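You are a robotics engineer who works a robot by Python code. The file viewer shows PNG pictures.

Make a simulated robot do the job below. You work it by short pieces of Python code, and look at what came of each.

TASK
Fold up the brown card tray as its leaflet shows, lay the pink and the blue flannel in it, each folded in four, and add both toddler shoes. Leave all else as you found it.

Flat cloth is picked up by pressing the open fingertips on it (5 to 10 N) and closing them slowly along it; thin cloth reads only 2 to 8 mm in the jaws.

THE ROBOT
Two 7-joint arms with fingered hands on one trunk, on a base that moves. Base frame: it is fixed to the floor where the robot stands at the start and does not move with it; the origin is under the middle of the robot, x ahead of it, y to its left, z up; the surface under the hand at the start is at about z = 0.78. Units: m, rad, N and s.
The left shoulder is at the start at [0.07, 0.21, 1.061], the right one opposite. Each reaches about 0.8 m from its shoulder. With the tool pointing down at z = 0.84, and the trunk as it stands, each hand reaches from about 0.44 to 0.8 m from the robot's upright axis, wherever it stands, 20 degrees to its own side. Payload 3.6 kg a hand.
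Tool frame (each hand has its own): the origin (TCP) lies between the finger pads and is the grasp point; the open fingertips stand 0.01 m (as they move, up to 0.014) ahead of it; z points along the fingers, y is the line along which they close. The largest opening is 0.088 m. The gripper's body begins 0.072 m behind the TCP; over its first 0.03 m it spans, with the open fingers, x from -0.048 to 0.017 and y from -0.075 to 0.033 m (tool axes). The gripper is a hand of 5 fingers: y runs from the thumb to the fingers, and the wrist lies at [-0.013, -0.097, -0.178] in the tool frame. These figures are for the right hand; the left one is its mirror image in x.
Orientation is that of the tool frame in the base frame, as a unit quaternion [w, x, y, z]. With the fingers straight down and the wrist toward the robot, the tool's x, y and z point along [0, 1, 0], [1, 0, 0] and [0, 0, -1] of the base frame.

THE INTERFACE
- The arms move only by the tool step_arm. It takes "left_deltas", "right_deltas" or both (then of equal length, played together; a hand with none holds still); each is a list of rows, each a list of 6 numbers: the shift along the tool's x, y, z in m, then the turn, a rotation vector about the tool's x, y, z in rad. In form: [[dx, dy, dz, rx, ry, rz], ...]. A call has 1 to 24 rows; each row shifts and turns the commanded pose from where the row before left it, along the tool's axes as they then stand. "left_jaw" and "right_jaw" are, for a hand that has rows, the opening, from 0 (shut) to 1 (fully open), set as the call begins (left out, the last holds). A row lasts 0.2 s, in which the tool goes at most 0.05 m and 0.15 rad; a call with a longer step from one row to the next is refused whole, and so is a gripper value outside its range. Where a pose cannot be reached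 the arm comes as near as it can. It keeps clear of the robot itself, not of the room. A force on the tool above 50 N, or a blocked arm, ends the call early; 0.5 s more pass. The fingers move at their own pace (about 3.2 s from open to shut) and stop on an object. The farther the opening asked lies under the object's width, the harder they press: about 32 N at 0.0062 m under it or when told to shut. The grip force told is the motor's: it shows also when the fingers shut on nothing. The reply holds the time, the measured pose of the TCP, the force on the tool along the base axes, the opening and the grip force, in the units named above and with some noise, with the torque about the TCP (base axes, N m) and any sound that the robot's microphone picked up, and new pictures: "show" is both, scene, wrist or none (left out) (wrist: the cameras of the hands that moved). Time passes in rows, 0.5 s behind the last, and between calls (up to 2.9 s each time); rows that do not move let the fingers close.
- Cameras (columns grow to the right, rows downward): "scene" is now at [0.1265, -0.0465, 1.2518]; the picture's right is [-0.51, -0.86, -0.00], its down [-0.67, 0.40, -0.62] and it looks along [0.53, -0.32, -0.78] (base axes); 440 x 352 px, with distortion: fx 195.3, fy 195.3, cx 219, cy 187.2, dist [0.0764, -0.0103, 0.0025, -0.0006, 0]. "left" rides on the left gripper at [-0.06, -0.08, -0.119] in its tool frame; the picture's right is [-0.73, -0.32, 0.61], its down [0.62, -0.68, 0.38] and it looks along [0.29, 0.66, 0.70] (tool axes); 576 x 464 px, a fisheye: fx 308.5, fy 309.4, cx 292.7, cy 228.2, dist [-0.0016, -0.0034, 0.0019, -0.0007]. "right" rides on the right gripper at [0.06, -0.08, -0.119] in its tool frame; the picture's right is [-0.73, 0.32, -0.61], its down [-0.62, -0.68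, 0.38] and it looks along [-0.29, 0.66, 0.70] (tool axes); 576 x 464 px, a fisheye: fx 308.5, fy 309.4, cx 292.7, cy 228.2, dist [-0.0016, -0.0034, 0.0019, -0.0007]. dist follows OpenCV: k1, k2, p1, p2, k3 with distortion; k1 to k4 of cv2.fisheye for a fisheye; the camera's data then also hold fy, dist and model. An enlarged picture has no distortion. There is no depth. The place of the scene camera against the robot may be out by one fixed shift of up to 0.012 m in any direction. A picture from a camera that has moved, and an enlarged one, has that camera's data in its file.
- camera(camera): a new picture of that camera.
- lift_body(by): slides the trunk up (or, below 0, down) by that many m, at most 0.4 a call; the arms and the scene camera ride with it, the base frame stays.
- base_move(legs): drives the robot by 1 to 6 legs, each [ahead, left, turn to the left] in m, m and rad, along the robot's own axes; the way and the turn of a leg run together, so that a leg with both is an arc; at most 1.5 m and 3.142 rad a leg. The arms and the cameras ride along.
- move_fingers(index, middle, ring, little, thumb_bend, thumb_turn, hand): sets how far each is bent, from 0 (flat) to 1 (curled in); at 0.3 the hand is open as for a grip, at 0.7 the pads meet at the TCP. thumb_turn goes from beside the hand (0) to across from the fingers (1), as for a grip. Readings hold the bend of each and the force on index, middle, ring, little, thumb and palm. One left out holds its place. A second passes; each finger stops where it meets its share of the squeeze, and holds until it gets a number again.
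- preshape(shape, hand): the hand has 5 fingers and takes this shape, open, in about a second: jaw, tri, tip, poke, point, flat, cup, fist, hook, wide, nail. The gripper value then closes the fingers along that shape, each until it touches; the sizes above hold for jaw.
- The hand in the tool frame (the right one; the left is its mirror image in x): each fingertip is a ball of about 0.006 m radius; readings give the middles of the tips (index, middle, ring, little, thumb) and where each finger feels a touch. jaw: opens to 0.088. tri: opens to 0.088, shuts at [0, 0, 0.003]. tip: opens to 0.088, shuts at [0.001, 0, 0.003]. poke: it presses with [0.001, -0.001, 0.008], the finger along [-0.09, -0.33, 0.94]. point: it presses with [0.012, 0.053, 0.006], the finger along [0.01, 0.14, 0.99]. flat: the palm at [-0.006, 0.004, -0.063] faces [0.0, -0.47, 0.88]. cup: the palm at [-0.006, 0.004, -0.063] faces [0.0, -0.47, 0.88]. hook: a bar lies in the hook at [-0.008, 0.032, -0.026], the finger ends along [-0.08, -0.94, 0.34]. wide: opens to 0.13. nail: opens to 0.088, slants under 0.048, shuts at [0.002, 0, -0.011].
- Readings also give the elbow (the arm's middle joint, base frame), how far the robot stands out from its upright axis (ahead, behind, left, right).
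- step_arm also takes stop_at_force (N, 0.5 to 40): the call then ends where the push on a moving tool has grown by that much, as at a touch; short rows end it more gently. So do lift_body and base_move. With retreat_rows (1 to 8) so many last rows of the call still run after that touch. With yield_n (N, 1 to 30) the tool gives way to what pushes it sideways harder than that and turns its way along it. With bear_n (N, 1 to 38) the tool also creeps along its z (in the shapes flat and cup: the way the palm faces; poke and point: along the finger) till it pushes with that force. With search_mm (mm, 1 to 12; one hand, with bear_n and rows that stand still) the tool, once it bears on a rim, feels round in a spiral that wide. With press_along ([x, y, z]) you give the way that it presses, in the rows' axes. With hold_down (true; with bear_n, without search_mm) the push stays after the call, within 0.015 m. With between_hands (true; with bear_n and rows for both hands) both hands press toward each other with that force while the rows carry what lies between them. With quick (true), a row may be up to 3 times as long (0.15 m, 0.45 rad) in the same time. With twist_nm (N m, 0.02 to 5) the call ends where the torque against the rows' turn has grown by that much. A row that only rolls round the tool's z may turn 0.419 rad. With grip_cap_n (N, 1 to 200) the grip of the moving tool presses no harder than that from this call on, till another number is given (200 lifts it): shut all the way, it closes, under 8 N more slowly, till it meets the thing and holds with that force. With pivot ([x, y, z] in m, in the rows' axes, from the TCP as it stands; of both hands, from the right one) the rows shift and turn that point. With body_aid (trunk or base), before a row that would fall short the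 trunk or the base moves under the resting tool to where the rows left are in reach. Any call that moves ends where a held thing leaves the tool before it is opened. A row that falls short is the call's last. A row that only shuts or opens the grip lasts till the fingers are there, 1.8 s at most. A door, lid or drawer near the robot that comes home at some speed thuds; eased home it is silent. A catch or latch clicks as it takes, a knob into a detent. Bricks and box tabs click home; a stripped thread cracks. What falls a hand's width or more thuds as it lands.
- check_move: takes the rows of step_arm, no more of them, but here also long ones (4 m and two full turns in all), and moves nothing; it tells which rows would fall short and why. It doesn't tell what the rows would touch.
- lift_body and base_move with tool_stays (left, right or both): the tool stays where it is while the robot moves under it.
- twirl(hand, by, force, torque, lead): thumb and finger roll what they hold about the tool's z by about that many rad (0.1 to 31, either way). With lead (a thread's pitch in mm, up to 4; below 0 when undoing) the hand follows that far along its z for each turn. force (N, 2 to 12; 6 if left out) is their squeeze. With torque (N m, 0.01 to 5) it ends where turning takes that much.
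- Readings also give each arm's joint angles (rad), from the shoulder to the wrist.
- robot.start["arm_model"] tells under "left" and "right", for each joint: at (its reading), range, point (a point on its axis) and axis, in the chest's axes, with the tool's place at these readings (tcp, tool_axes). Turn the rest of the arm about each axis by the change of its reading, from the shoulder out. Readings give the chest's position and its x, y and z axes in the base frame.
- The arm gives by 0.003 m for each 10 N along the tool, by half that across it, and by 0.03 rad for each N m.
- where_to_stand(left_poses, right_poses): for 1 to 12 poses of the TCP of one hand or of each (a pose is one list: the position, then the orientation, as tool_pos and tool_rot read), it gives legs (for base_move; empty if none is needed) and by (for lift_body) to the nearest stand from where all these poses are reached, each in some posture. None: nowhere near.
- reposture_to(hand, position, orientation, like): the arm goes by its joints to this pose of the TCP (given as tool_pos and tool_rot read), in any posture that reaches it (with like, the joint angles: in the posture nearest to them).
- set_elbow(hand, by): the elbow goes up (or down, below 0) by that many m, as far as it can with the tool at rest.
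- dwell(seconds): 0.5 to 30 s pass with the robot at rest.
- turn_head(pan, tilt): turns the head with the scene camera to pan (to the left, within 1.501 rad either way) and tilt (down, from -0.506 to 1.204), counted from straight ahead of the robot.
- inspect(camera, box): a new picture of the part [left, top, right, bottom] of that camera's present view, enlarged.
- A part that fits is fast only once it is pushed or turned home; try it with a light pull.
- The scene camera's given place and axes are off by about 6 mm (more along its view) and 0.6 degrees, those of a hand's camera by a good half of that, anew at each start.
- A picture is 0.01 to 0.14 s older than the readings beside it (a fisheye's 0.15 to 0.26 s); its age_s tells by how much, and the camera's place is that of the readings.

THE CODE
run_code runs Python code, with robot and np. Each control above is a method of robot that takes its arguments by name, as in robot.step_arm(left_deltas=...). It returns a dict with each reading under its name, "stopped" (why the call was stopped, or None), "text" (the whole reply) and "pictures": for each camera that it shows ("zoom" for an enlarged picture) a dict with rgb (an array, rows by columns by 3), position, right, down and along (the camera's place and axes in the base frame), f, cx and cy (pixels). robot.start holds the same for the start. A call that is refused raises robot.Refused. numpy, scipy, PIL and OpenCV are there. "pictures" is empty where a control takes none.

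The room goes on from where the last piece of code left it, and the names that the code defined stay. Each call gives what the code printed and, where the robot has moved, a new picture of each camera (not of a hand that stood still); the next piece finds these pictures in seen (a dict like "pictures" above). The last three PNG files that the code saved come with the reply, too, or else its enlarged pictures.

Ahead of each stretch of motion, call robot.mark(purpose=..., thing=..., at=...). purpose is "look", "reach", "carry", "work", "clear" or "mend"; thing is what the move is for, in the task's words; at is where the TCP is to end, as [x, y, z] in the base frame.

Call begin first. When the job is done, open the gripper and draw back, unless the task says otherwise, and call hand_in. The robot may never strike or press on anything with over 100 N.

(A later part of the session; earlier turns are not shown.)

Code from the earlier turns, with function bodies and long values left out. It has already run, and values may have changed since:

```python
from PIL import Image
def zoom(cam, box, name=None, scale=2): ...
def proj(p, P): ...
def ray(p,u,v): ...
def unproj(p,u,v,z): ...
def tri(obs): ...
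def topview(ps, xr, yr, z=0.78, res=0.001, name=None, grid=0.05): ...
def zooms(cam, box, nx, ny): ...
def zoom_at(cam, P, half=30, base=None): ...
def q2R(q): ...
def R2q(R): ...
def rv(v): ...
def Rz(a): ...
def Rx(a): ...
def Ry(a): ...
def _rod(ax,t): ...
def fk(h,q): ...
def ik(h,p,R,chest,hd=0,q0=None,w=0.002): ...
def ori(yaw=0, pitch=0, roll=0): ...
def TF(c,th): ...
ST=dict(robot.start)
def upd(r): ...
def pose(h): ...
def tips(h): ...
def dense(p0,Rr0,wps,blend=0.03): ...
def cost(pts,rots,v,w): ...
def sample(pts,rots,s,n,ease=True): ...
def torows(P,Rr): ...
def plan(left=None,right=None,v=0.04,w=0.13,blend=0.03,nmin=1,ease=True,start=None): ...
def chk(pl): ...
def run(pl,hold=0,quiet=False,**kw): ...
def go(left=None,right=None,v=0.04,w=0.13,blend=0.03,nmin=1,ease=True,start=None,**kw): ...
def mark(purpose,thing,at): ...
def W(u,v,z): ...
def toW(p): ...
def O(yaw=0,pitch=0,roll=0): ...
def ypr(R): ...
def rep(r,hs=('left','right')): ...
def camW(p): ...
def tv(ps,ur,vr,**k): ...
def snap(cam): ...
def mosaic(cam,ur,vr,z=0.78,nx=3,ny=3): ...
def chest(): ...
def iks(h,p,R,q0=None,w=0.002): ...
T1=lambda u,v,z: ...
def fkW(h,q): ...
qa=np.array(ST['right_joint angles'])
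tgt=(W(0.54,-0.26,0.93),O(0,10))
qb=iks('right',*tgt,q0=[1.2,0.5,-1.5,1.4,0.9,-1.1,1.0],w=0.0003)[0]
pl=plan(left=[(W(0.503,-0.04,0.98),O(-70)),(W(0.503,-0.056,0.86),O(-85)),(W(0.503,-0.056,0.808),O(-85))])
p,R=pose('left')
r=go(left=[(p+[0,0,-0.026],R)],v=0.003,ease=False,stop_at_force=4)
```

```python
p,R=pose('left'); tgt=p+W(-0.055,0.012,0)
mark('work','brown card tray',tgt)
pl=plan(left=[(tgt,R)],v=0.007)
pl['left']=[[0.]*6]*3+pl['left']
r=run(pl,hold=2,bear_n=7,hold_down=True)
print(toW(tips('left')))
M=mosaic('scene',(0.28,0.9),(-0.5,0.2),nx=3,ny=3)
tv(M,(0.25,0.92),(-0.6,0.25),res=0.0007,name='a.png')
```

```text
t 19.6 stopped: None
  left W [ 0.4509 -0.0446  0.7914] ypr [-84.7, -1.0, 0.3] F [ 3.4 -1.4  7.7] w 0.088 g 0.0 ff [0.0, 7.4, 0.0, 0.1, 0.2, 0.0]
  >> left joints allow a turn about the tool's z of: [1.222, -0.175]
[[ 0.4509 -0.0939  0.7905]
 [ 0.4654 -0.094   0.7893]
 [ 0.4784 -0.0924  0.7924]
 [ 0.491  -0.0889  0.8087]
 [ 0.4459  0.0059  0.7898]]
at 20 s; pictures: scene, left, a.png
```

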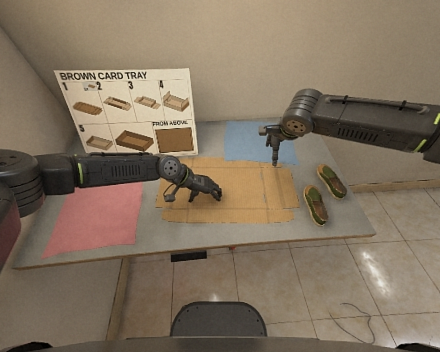

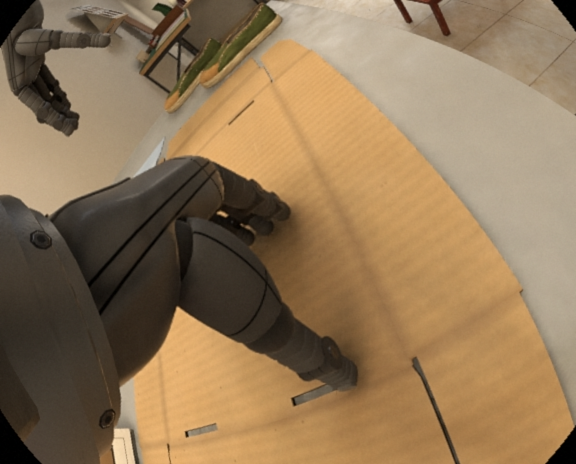

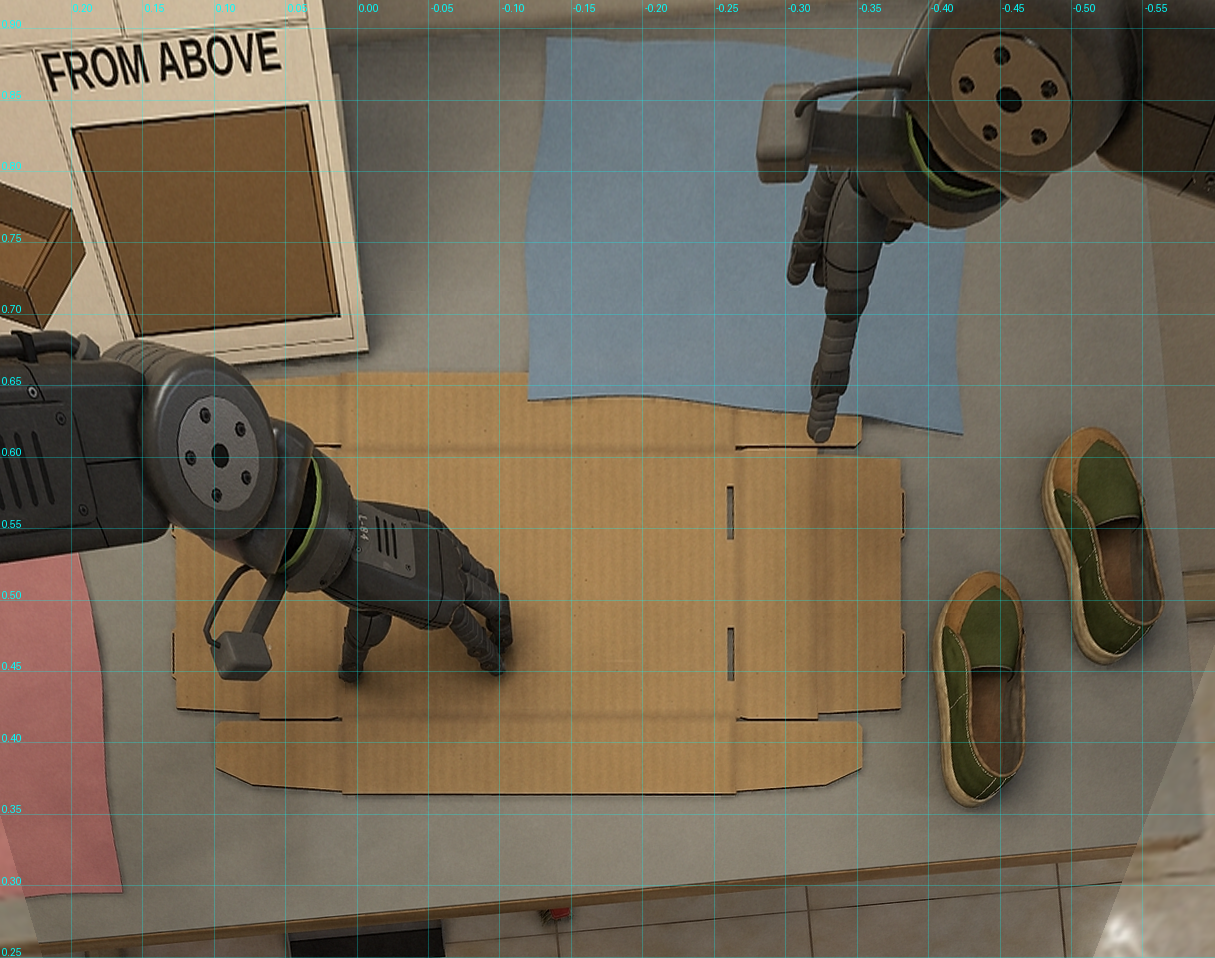

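```python
print(r['text'])
a=zoom('left',[195,165,305,255],'a.png')
b=zoom('left',[280,320,380,410],'b.png')
c=zoom('left',[10,20,130,150],'c.png')
```

```text
time: 19.6
left_tool_pos: [0.4262, -0.1539, 0.7914]
left_tool_rot: [0.009, 0.997, -0.078, 0.002]
left_ft_force: [2.9, -2.2, 7.7]
left_mean force: [2.77, -1.69, 8.02]
left_still pressing with: 7
left_ft_torque: [-0.36, 0.0, 0.12]
left_width: 0.088
left_grip_force: 0.0
left_shape: jaw
left_bend: [0.3, 0.3, 0.3, 0.3, 0.29, 0.97]
left_finger forces: [0.0, 7.4, 0.0, 0.1, 0.2, 0.0]
left_fingertips: [[-0.0045, 0.049, 0.0017], [0.0099, 0.0504, 0.003], [0.023, 0.0501, 0.0], [0.0359, 0.048, -0.0163], [-0.0004, -0.0508, 0.0007]]
left_touch: [-, [0.0064, 0.0531, 0.0087], -, -, -]
left_joint angles: [1.237, 0.564, -1.866, 1.454, 1.887, -0.546, -0.901]
left_elbow: [0.3419, 0.175, 1.113]
right_tool_pos: [0.4593, -0.3837, 0.9302]
right_tool_rot: [-0.069, 0.785, 0.613, -0.055]
right_ft_force: [0.0, -0.1, -0.1]
right_mean force: [-0.02, -0.22, -0.17]
right_ft_torque: [-0.01, 0.03, 0.01]
right_width: 0.0878
right_grip_force: 0.1
right_shape: jaw
right_bend: [0.3, 0.3, 0.3, 0.3, 0.3, 0.97]
right_finger forces: [0.0, 0.0, 0.1, 0.0, 0.0, 0.1]
right_fingertips: [[0.0045, 0.0492, 0.0021], [-0.0089, 0.0499, 0.0031], [-0.0223, 0.0496, 0.0001], [-0.0355, 0.0484, -0.016], [0.0005, -0.0495, 0.001]]
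right_joint angles: [1.487, 0.716, -1.728, 1.655, 1.063, -1.117, 1.093]
right_elbow: [0.156, -0.542, 1.185]
left joints allow a turn about the tool's z of: [1.222, -0.175]
trunk travel left (down, up): [-0.747, 0.193]
robot x, y, heading: [-0.0585, -0.082, -0.246]
stands out: [0.64, 0.27, 0.42, 0.46]
chest position: [-0.0561, -0.0876, 1.2106]
chest axes: [[0.9701, -0.2425, -0.003], [0.2425, 0.9701, 0.0004], [0.0028, -0.0011, 1.0]]
head pan, tilt: [-0.002, 0.979]
at 20 s; pictures: a.png, b.png, c.png
```

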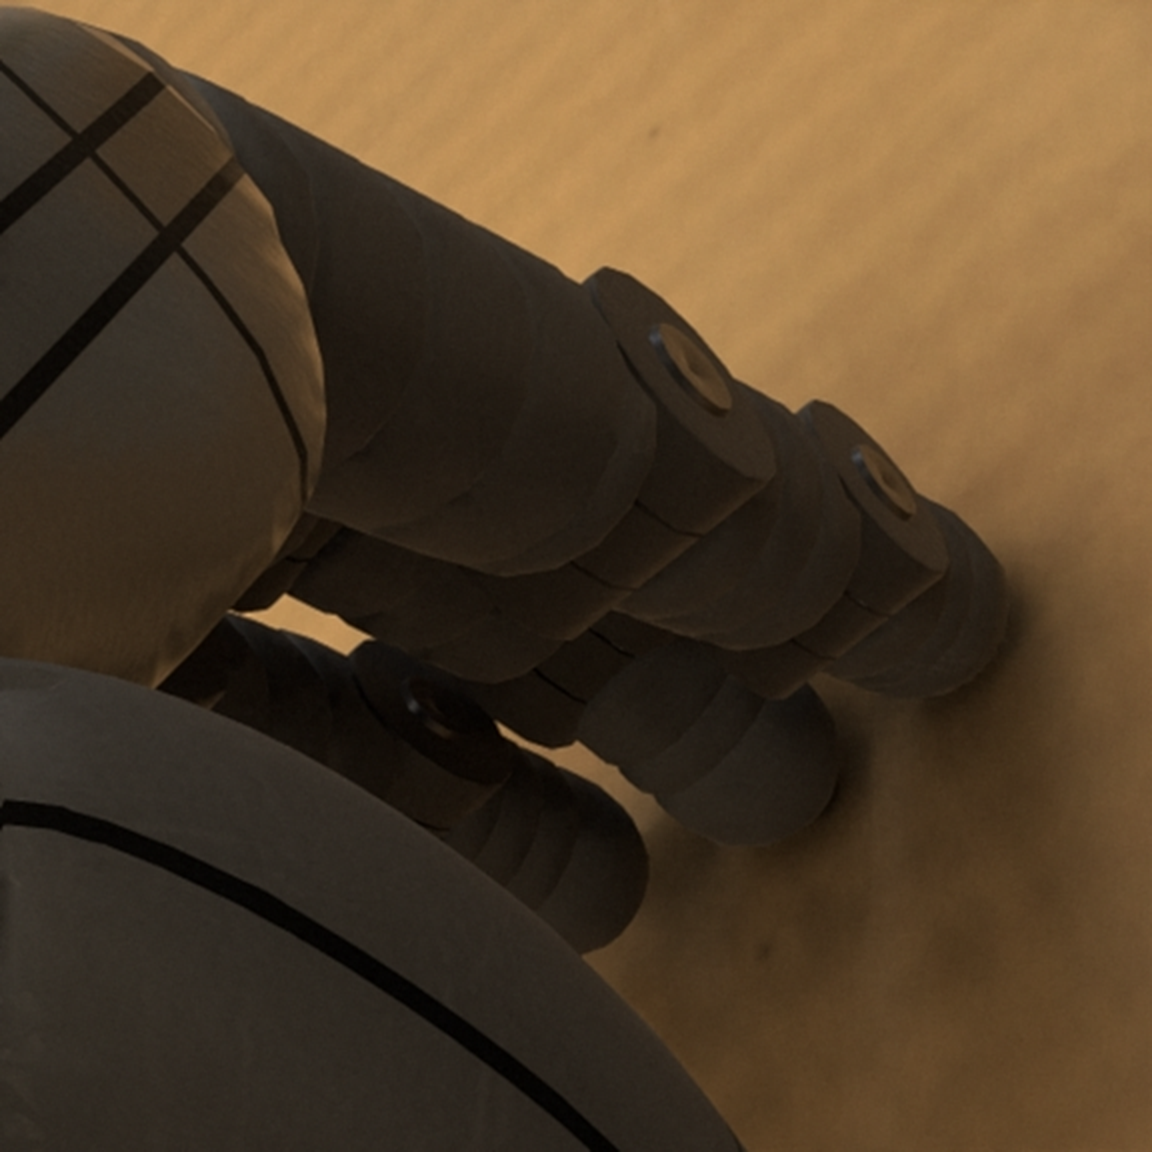

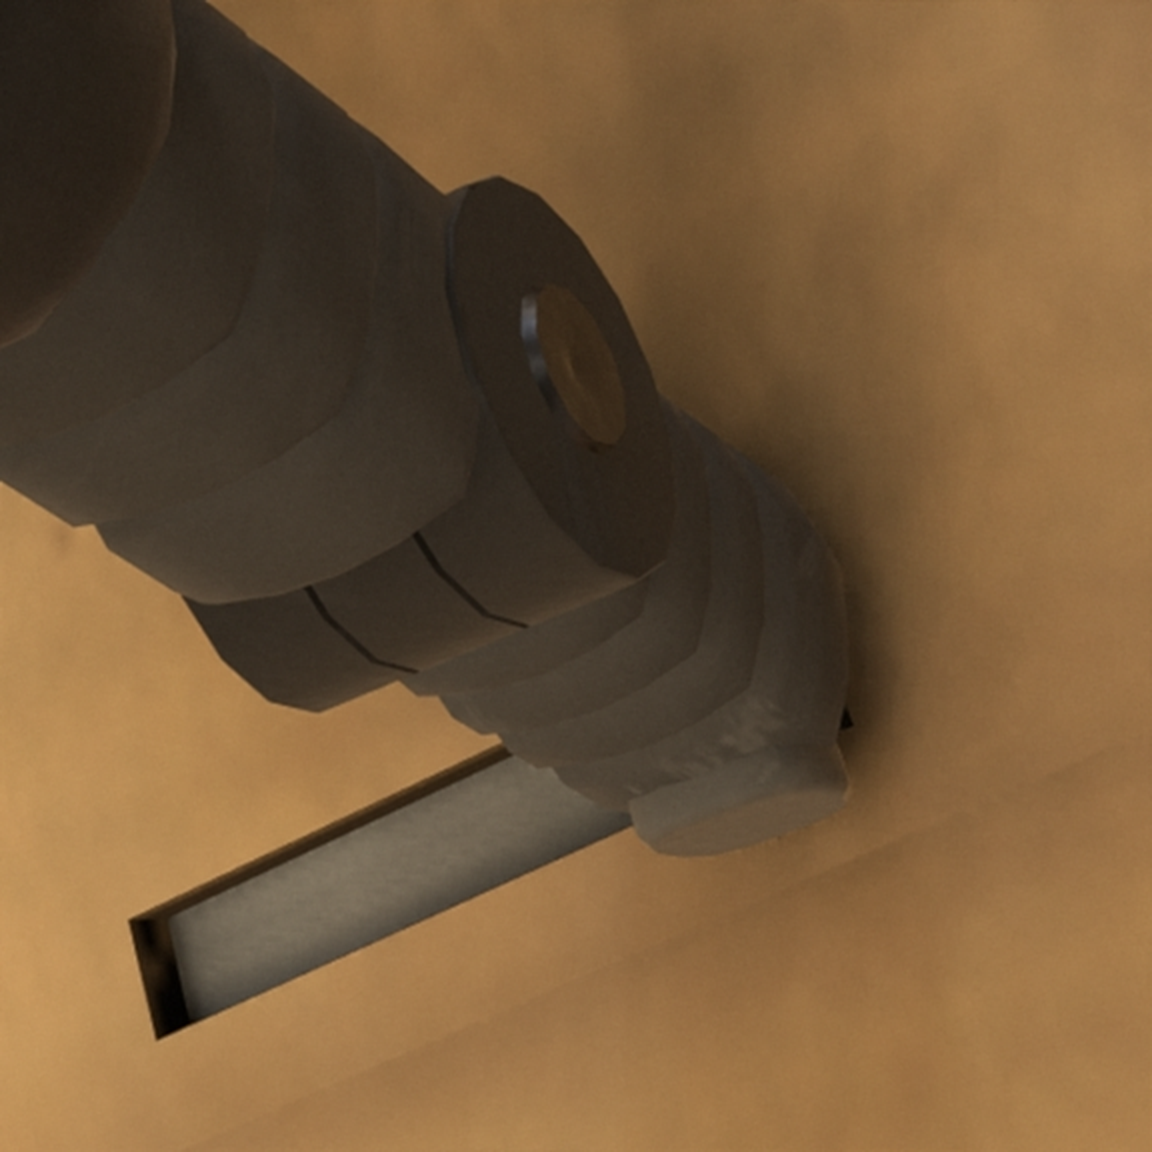

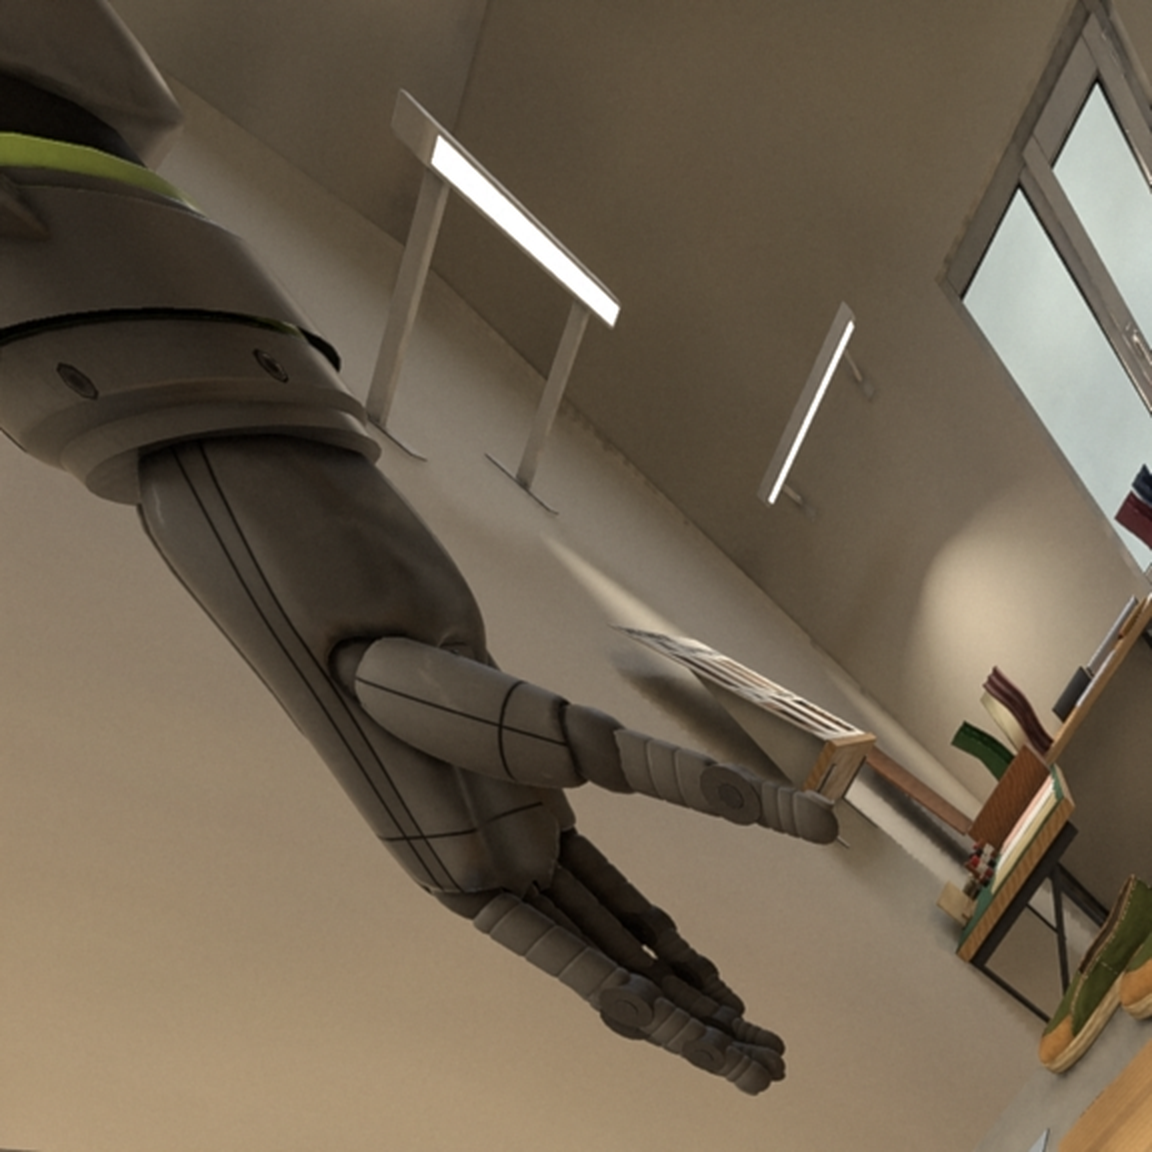

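```python
for i in range(4):
    r=upd(robot.dwell(seconds=0.5)); print(r['left_touch'], r['left_finger forces'], r['left_ft_force'], r['left_ft_torque'], r['left_tool_pos'])
b0=snap('left')
p,R=pose('right')
for k,t in enumerate(tips('right')): print(k, proj(b0,t))
a=zoom('left',[50,100,95,140],'a.png')
b=zoom('left',[75,20,120,60],'b.png')
bs=snap('scene')
uv=proj(bs,tips('left')[1]); print(uv)
c=zoom('scene',[int(uv[0]-35),int(uv[1]-25),int(uv[0]+15),int(uv[1]+15)],'c.png')
```

```text
[None, [0.0079, 0.0535, 0.0092], None, None, None] [0.0, 7.2, 0.1, 0.0, 0.3, 0.0] [2.7, -2.1, 7.5] [-0.36, 0.0, 0.12] [0.4262, -0.1539, 0.7914]
[None, [0.0083, 0.0515, 0.0089], None, None, None] [0.0, 7.2, 0.1, 0.1, 0.2, 0.1] [2.4, -2.1, 7.1] [-0.36, 0.03, 0.07] [0.4259, -0.1539, 0.7914]
[None, [0.0078, 0.0521, 0.0104], None, None, None] [0.1, 8.3, 0.0, 0.1, 0.0, 0.0] [2.1, -1.3, 8.0] [-0.37, 0.03, 0.05] [0.4259, -0.1536, 0.7918]
[None, [0.0081, 0.052, 0.01], None, None, None] [0.1, 6.9, 0.0, 0.1, 0.0, 0.0] [0.8, -1.3, 6.5] [-0.33, 0.05, -0.01] [0.4255, -0.1535, 0.7917]
0 [ 69.2698 132.4887]
1 [ 73.6764 127.1068]
2 [ 75.0964 120.1555]
3 [ 67.1403 109.223 ]
4 [102.7506  45.102 ]
[217.7323 195.8641]
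at 22 s; pictures: scene, a.png, b.png, c.png
```

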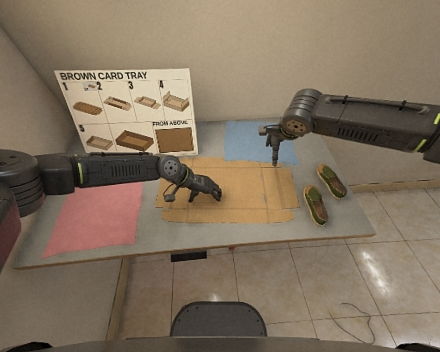

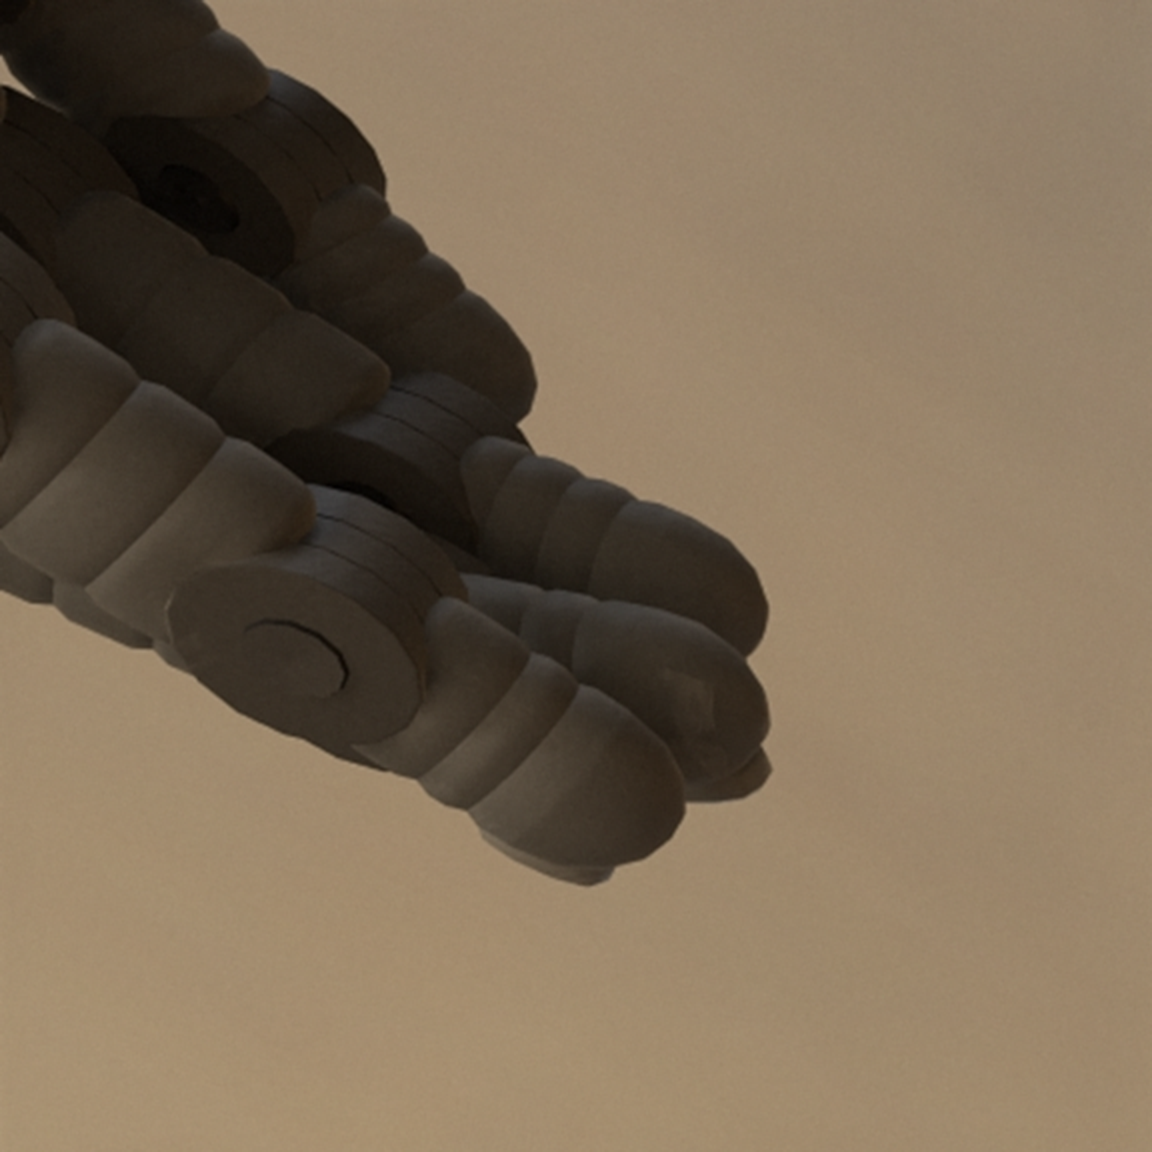

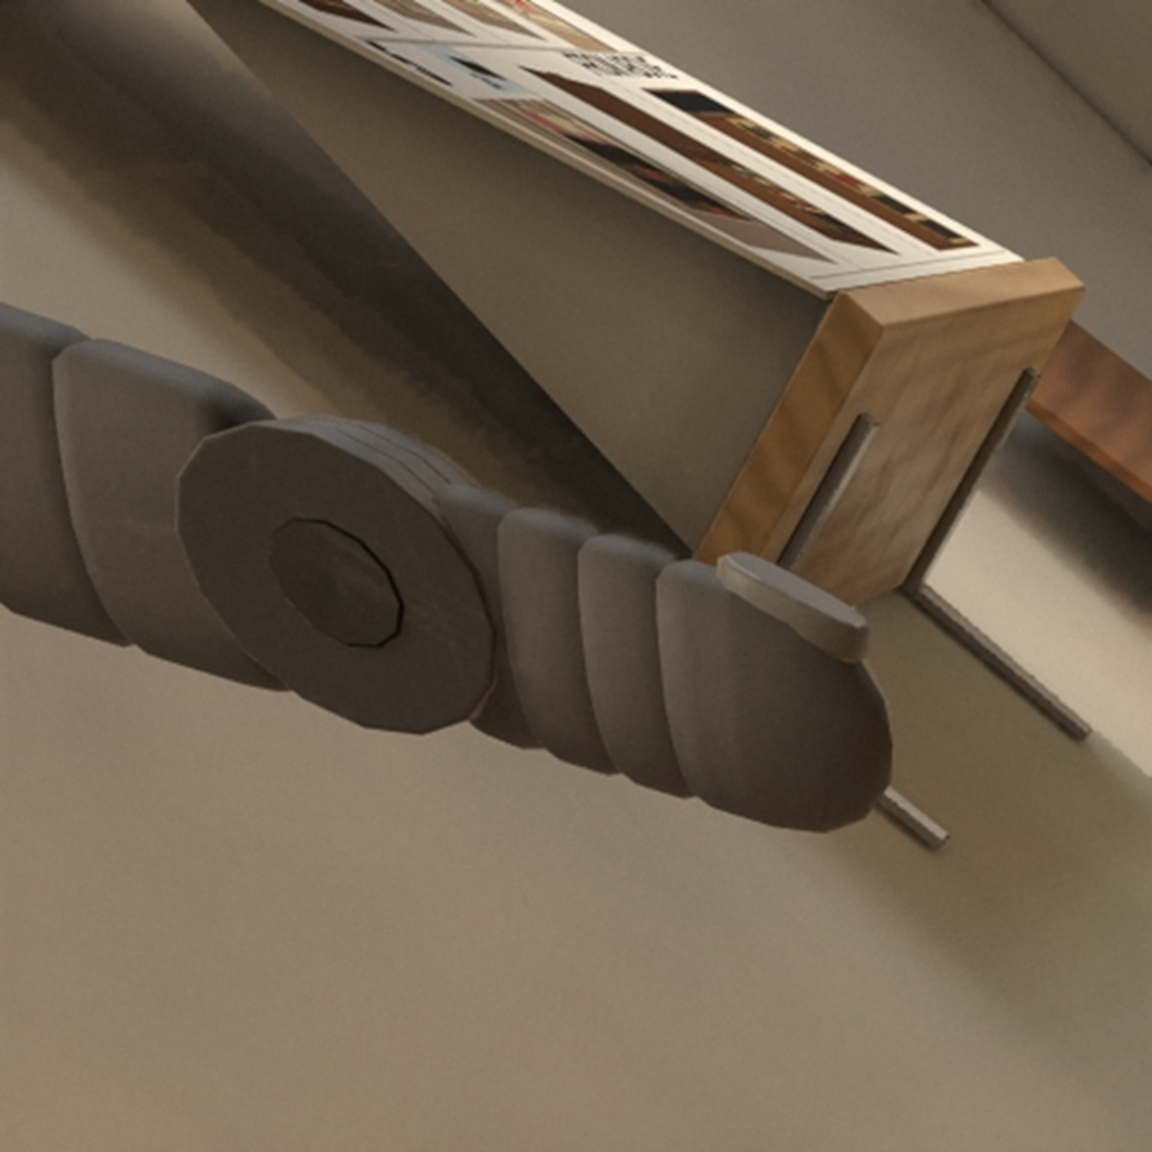

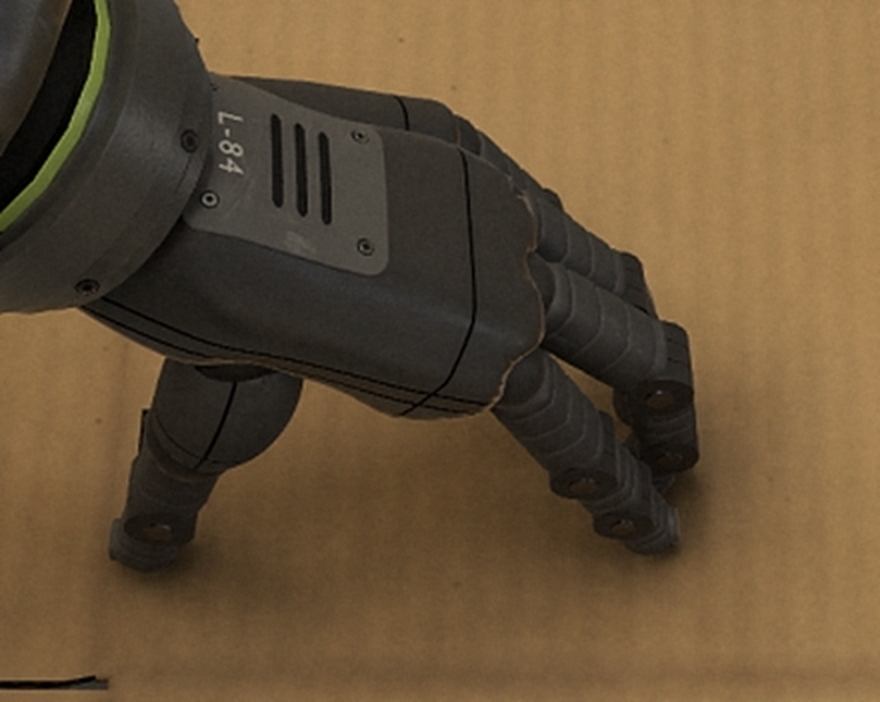

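```python
p,R=pose('left'); Rh=O(-85,0.3,10)
mark('mend','brown card tray',W(0.505,-0.060,0.791))
r=go(left=[(p+[0,0,0.012],R),(W(0.505,-0.060,0.803),Rh),(W(0.505,-0.060,0.7935),Rh)],v=0.02,w=0.08,blend=0.008)
r=run({'left':[[0.]*6]*5},bear_n=7,press_along=[float(x) for x in Rh.T@[0,0,-1]],hold_down=True); print(r.get('left_touch'))
print(toW(tips('left')))
```

```text
t 23.2 stopped: None
  left W [ 0.5029 -0.0597  0.7919] ypr [-85.1, 0.8, 9.9] F [-0.6  1.5  5.5] w 0.0874 g 0.1 ff [0.4, 4.2, 0.0, 0.1, 0.1, 0.1]
  >> left joints allow a turn about the tool's z of: [1.222, 0.0]
t 24.4 stopped: None
  left W [ 0.5036 -0.0601  0.7914] ypr [-85.1, 0.5, 10.1] F [-1.3  2.3  7.3] w 0.0877 g 0.1 ff [0.8, 6.2, 0.0, 0.1, 0.0, 0.0]
  >> left joints allow a turn about the tool's z of: [1.222, 0.0]
[[-0.0061, 0.0502, 0.0073], [0.0059, 0.0532, 0.0091], None, None, None]
[[ 0.5043 -0.1109  0.7879]
 [ 0.518  -0.1091  0.7897]
 [ 0.5305 -0.1081  0.795 ]
 [ 0.5401 -0.1053  0.8133]
 [ 0.499  -0.0095  0.7911]]
at 24 s; pictures: scene, left
```

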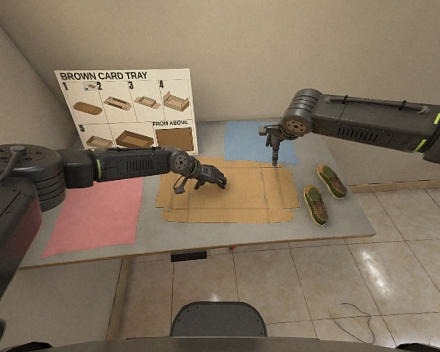

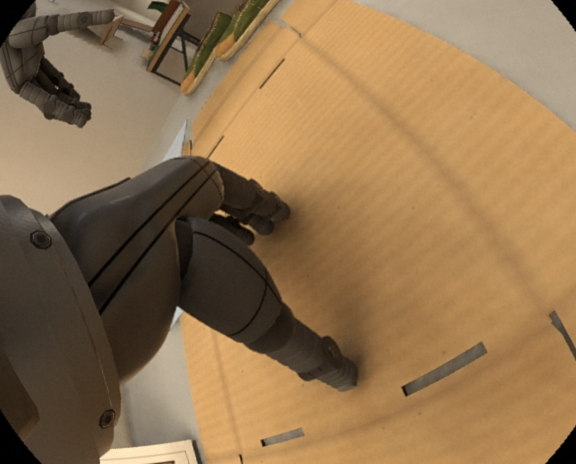

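```python
r=upd(robot.move_fingers(middle=0.18,hand='left')); rep(r,('left',)); print(r.get('left_touch'), r['left_fingertips'])
p,R=pose('left'); Rh=O(-85,-1.2,10)
pl=plan(left=[(p+[0,0,-0.001],Rh)],nmin=2)
r=run(pl,hold=3,bear_n=7,press_along=[float(x) for x in Rh.T@[0,0,-1]],hold_down=True); print(r.get('left_touch'))
print(toW(tips('left')))
```

```text
t 25.5 stopped: None
  left W [ 0.5038 -0.06    0.79  ] ypr [-85.1, 0.6, 10.0] F [0.  1.1 5.5] w 0.0857 g 2.0 ff [4.7, 0.0, 0.0, 0.0, 0.1, 0.0]
[[-0.0056, 0.0507, 0.0063], None, None, None, None] [[-0.0042, 0.0507, 0.0024], [0.0089, 0.0653, -0.0008], [0.023, 0.0501, 0.0], [0.0359, 0.048, -0.0163], [-0.0004, -0.0508, 0.0007]]
t 26.8 stopped: None
  left W [ 0.5039 -0.0601  0.7892] ypr [-85.1, -0.7, 10.0] F [-0.4 -0.1  7. ] w 0.086 g 3.6 ff [2.9, 0.1, 0.1, 0.0, 3.8, 0.0]
  >> left joints allow a turn about the tool's z of: [1.222, 0.0]
[[-0.0057, 0.0504, 0.0063], None, None, None, [-0.0012, -0.0523, 0.0061]]
[[ 0.5046 -0.111   0.7867]
 [ 0.5184 -0.1255  0.7912]
 [ 0.5308 -0.108   0.7938]
 [ 0.5405 -0.1049  0.812 ]
 [ 0.4992 -0.0101  0.788 ]]
at 27 s; pictures: scene
```

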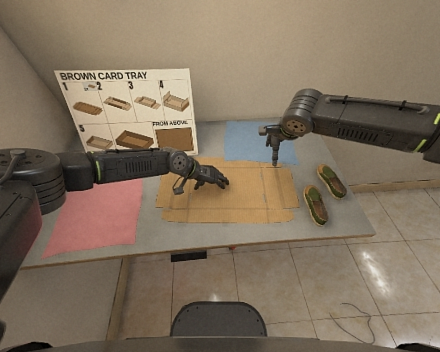

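```python
p,R=pose('left'); tgt=p+W(-0.053,0.010,0)
mark('work','brown card tray',tgt)
r=run(plan(left=[(tgt,R)],v=0.007),hold=2,bear_n=7,press_along=[float(x) for x in R.T@[0,0,-1]],hold_down=True)
print(toW(tips('left')),r.get('left_touch'))
M=mosaic('scene',(0.28,0.9),(-0.5,0.2),nx=3,ny=3)
tv(M,(0.25,0.92),(-0.6,0.25),res=0.0007,name='a.png',z=0.7825)
```

```text
t 29.3 stopped: None
  left W [ 0.452  -0.0497  0.7884] ypr [-85.1, -0.8, 10.1] F [2.8 0.2 7. ] w 0.0881 g 3.1 ff [2.9, 0.1, 0.0, 0.0, 3.4, 0.0]
  >> left joints allow a turn about the tool's z of: [2.618, 0.0]
[[ 0.4538 -0.1009  0.7873]
 [ 0.4665 -0.1151  0.7906]
 [ 0.4789 -0.0977  0.7931]
 [ 0.4885 -0.0945  0.8114]
 [ 0.4511  0.0024  0.7882]] [[-0.0042, 0.0509, 0.0057], None, None, None, [0.0025, -0.0531, 0.0057]]
at 29 s; pictures: scene, left, a.png
```

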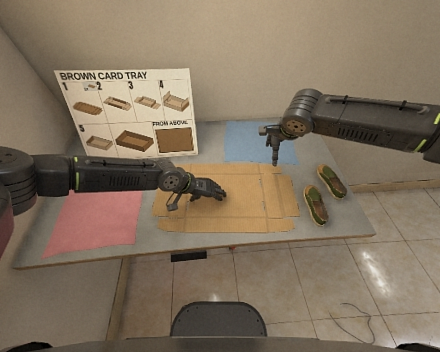

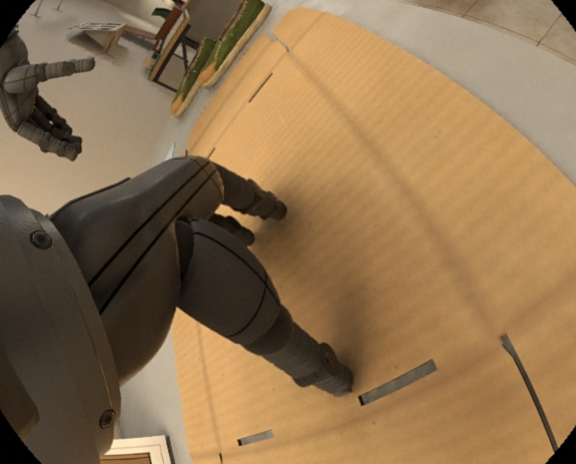

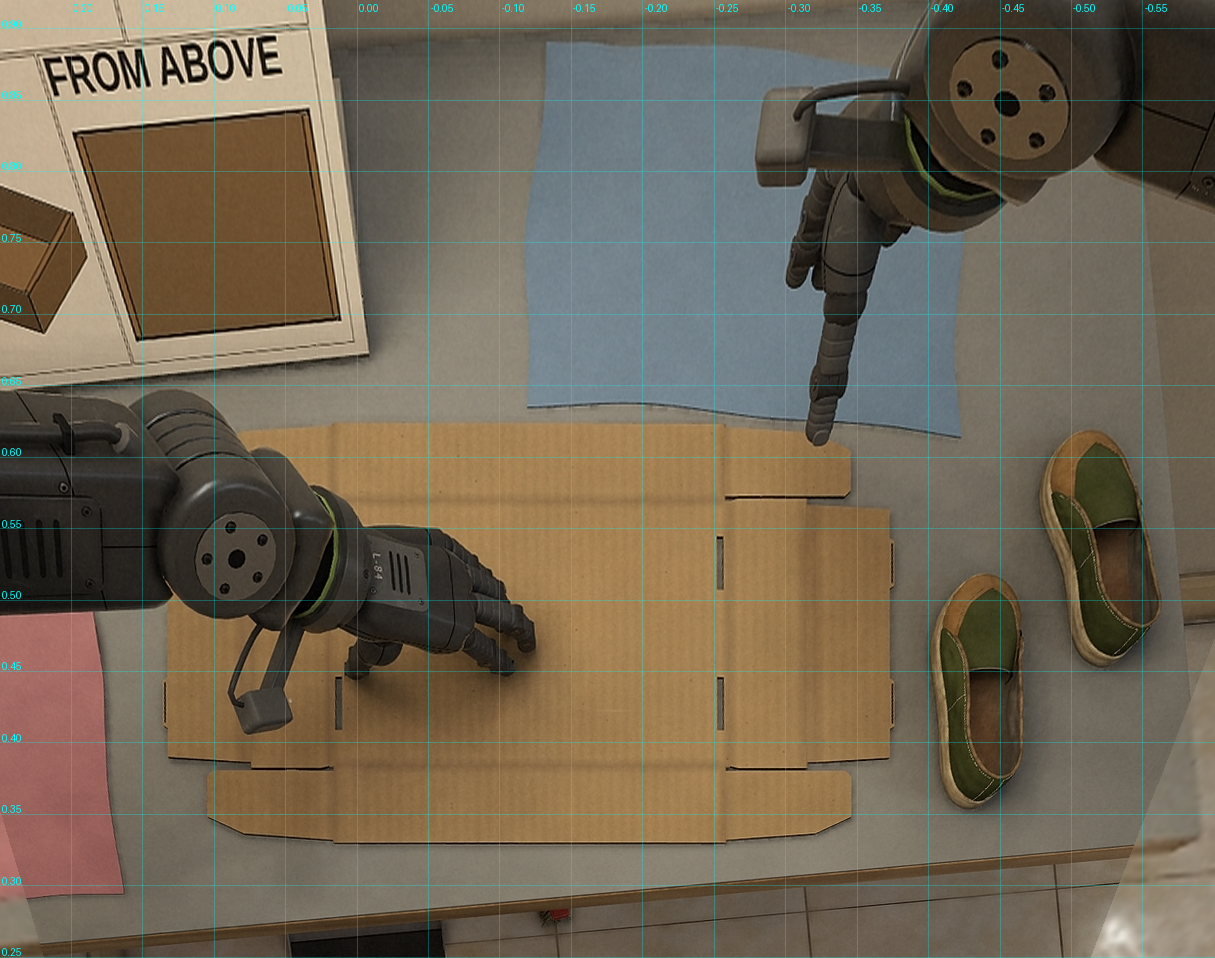

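```python
p,R=pose('left')
mark('work','brown card tray',p)
r=run({'left':[[0.]*6]*4},bear_n=14,press_along=[float(x) for x in R.T@[0,0,-1]],hold_down=True)
def tcp_for(h,k,P,R,off=None):
    t=np.array(ST[h+'_fingertips'][k]) if off is None else np.array(off)
    return np.array(P)-R@t
Rf=O(0,7,0)
tg=tcp_for('right',0,W(0.632,-0.172,0.803),Rf)
mark('reach','far long wall of the tray',tg)
r=upd(robot.move_fingers(middle=0.05,ring=0.05,little=0.05,hand='right')); print(r['right_fingertips'])
r=go(right=[(tg+[0,0,0.04],Rf),(tg,Rf)])
print(toW(tips('right')), r.get('left_still pressing with'), r['left_ft_force'])
M=mosaic('right',(0.55,0.68),(-0.24,-0.10),nx=2,ny=2)
tv(M,(0.54,0.68),(-0.26,-0.08),res=0.0002,name='a.png',z=0.7825,grid=0.01)
```

```text
t 30.2 stopped: None
  left W [ 0.4521 -0.0501  0.788 ] ypr [-85.1, -0.7, 10.1] F [ 1.8  0.5 13.5] w 0.0886 g 7.0 ff [5.9, 0.1, 0.1, 0.0, 7.4, 0.0]
  >> left joints allow a turn about the tool's z of: [2.618, 0.0]
[[0.0045, 0.0492, 0.0021], [-0.0097, 0.0821, -0.0118], [-0.0272, 0.0787, -0.015], [-0.043, 0.0619, -0.0283], [0.0004, -0.0512, 0.0011]]
t 33.5 stopped: None
  right W [ 0.5835 -0.1763  0.8116] ypr [0.1, 7.1, -0.1] F [-0.1 -0.5  0.3] w 0.0848 g 0.0 ff [0.0, 0.0, 0.0, 0.0, 0.1, 0.0]
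  >> right joints allow a turn about the tool's z of: [1.047, -1.222]
[[ 0.632  -0.1717  0.8034]
 [ 0.6664 -0.1858  0.8132]
 [ 0.6635 -0.2033  0.8168]
 [ 0.6485 -0.2191  0.8321]
 [ 0.5336 -0.1766  0.8166]] 14 [1.5, -1.1, 13.3]
at 33 s; pictures: scene, right, a.png
```

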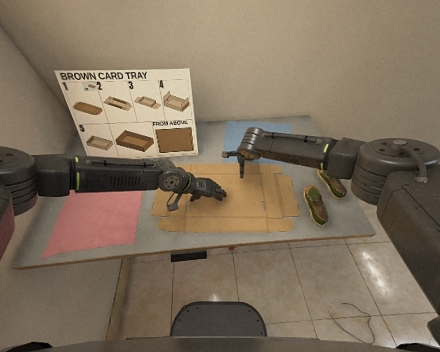

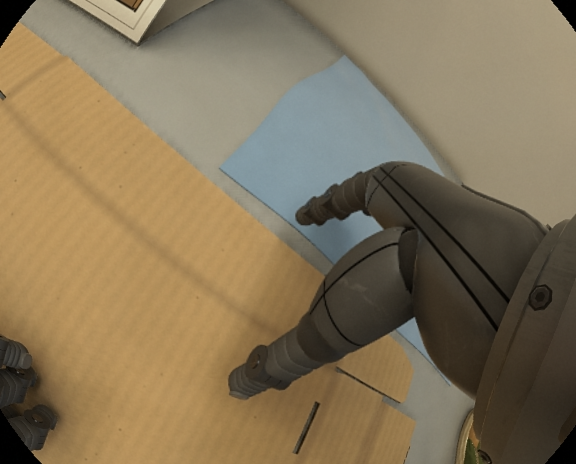

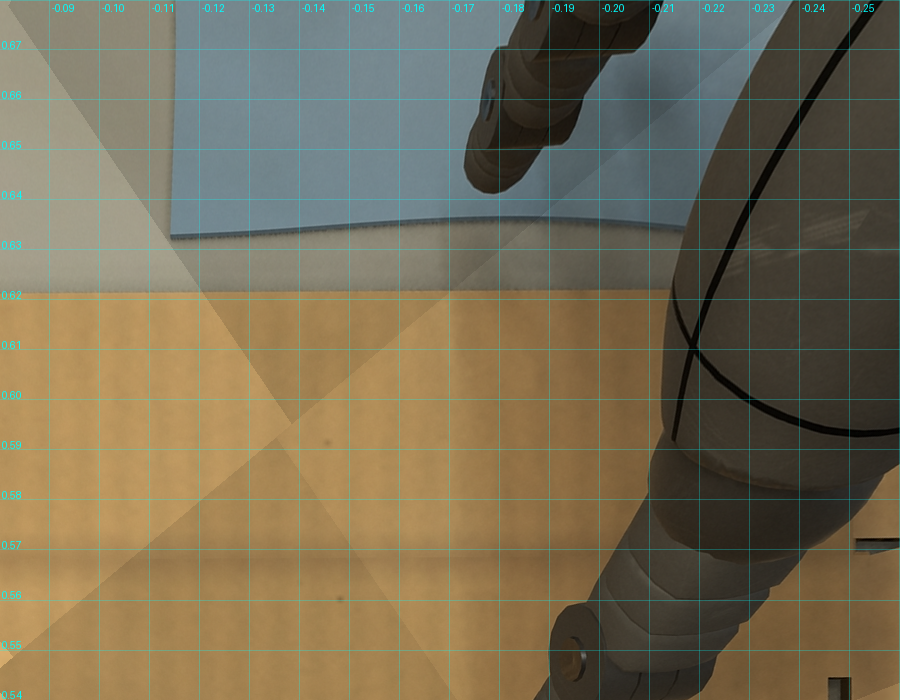

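```python
p,R=pose('right')
r=go(right=[(p+W(-0.0005,0,-0.024),R)],v=0.003,ease=False,stop_at_force=3); print(toW(tips('right'))[0],r.get('right_touch'))
p,R=pose('right')
r=go(right=[(p+W(-0.009,0,0),R)],v=0.001,ease=False,stop_at_force=5); print(toW(tips('right'))[0],r.get('right_touch'),r['right_fingertips'][0],r['left_ft_force'])
p=zoom_at('right',tips('right')[0],35); Image.fromarray(p['rgb']).save('a.png')
```

```text
t 35.9 stopped: stopped in row 9 (right hand): the force on the tool changed by as much as was asked; the commanded pose now lies on the row's line, as far along as the tool got
  right W [ 0.5833 -0.176   0.7924] ypr [0.1, 6.8, -0.1] F [ 0.1 -0.6  1.4] w 0.0854 g 0.6 ff [1.2, 0.0, 0.0, 0.0, 0.0, 0.0]
  >> right joints allow a turn about the tool's z of: [1.047, -0.524] | stopped in row 9 (right hand): the force on the tool changed by as much as was asked; the commanded pose now lies on the row's line, as far along as the tool got
[ 0.6327 -0.1702  0.7851] [[0.0054, 0.0491, 0.0075], None, None, None, None]
t 38.3 stopped: None
  right W [ 0.575  -0.1761  0.7925] ypr [0.1, 6.9, -0.1] F [ 2.6 -0.4  1. ] w 0.088 g 1.6 ff [2.3, 0.1, 0.1, 0.1, 0.0, 0.0]
  >> right joints allow a turn about the tool's z of: [1.047, -0.524]
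[ 0.6265 -0.1708  0.7851] [[0.0058, 0.0486, 0.0036], None, None, None, None] [0.0052, 0.052, 0.0011] [0.4, -0.1, 13.9]
at 38 s; pictures: scene, right, a.png
```

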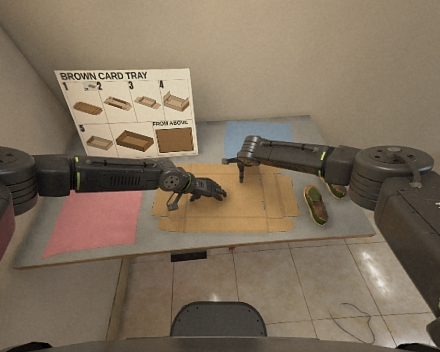

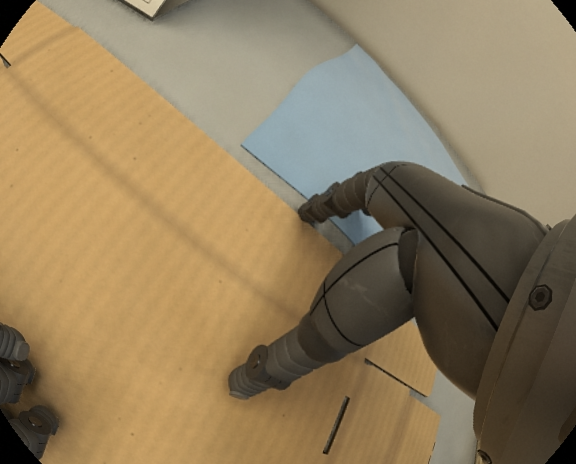

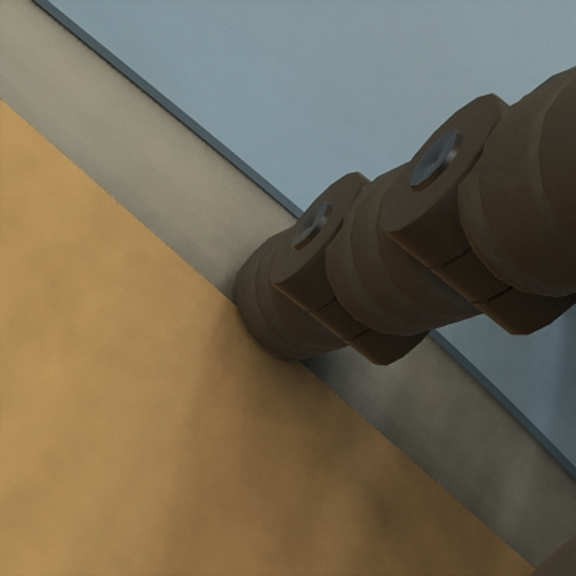

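```python
p,R=pose('right')
pa=p+W(-0.0025,0,-0.0015)
L=0.053
arc=[(pa+W(L*(np.cos(t)-1),0,L*np.sin(t)),R) for t in np.radians(np.linspace(0,30,11))]
mark('work','far long wall of the tray',arc[-1][0])
r=go(right=[(pa,R)],v=0.0015,ease=False); print(toW(tips('right'))[0],r.get('right_touch'))
pl=plan(right=arc[1:],v=0.004,blend=0,start={'right':(pa,R)})
r=run(pl); print(toW(tips('right'))[0],r.get('right_touch'),r['right_fingertips'][0],r['left_ft_force'])
p=zoom_at('right',tips('right')[0],90); Image.fromarray(p['rgb']).save('a.png')
```

```text
t 39.1 stopped: None
  right W [ 0.5728 -0.1761  0.7916] ypr [0.1, 6.8, -0.1] F [ 3.7 -0.3  2.1] w 0.0898 g 2.2 ff [4.0, 0.0, 0.0, 0.0, 0.0, 0.0]
  >> right joints allow a turn about the tool's z of: [1.047, -0.524]
[ 0.6261 -0.1715  0.7847] [[0.0056, 0.0518, 0.0028], None, None, None, None]
t 41.1 stopped: None
  right W [ 0.5651 -0.1764  0.8169] ypr [0.1, 7.0, -0.0] F [ 0.1 -0.4 -0.3] w 0.0852 g 0.0 ff [0.1, 0.0, 0.1, 0.0, 0.1, 0.0]
  >> right joints allow a turn about the tool's z of: [1.222, -1.396]
[ 0.6142 -0.1717  0.809 ] None [0.0046, 0.0497, 0.0018] [1.6, -0.4, 13.3]
at 41 s; pictures: scene, right, a.png
```

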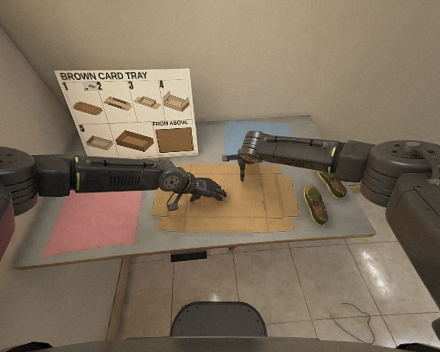

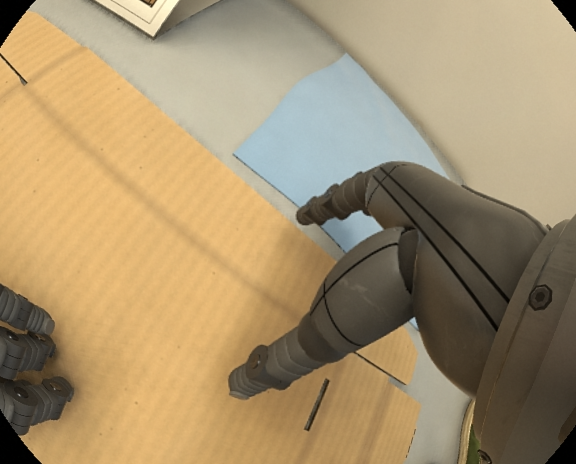

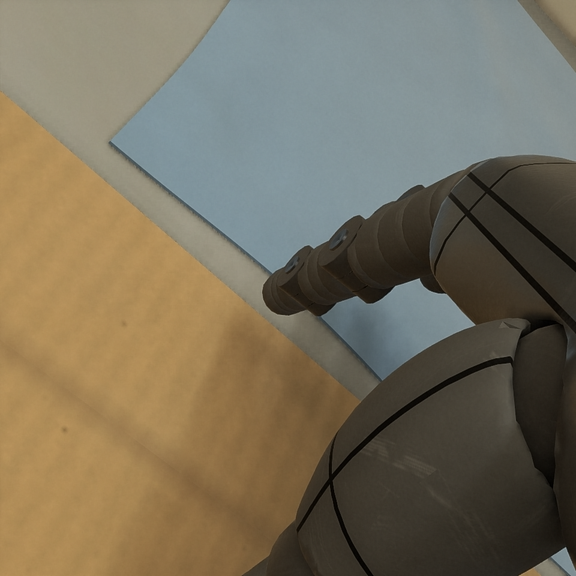

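```python
M=mosaic('right',(0.55,0.66),(-0.36,-0.05),nx=3,ny=2)
tv(M,(0.53,0.68),(-0.38,-0.04),res=0.0003,name='a.png',z=0.7825,grid=0.01)
M=mosaic('scene',(0.55,0.66),(-0.36,0.1),nx=4,ny=1)
tv(M,(0.53,0.68),(-0.38,-0.04),res=0.0003,name='b.png',z=0.7825,grid=0.01)
p=zoom_at('right',W(0.58,-0.31,0.78),45); Image.fromarray(p['rgb']).resize((1000,1000)).save('c.png')
```

```text
at 41 s; pictures: a.png, b.png, c.png
```

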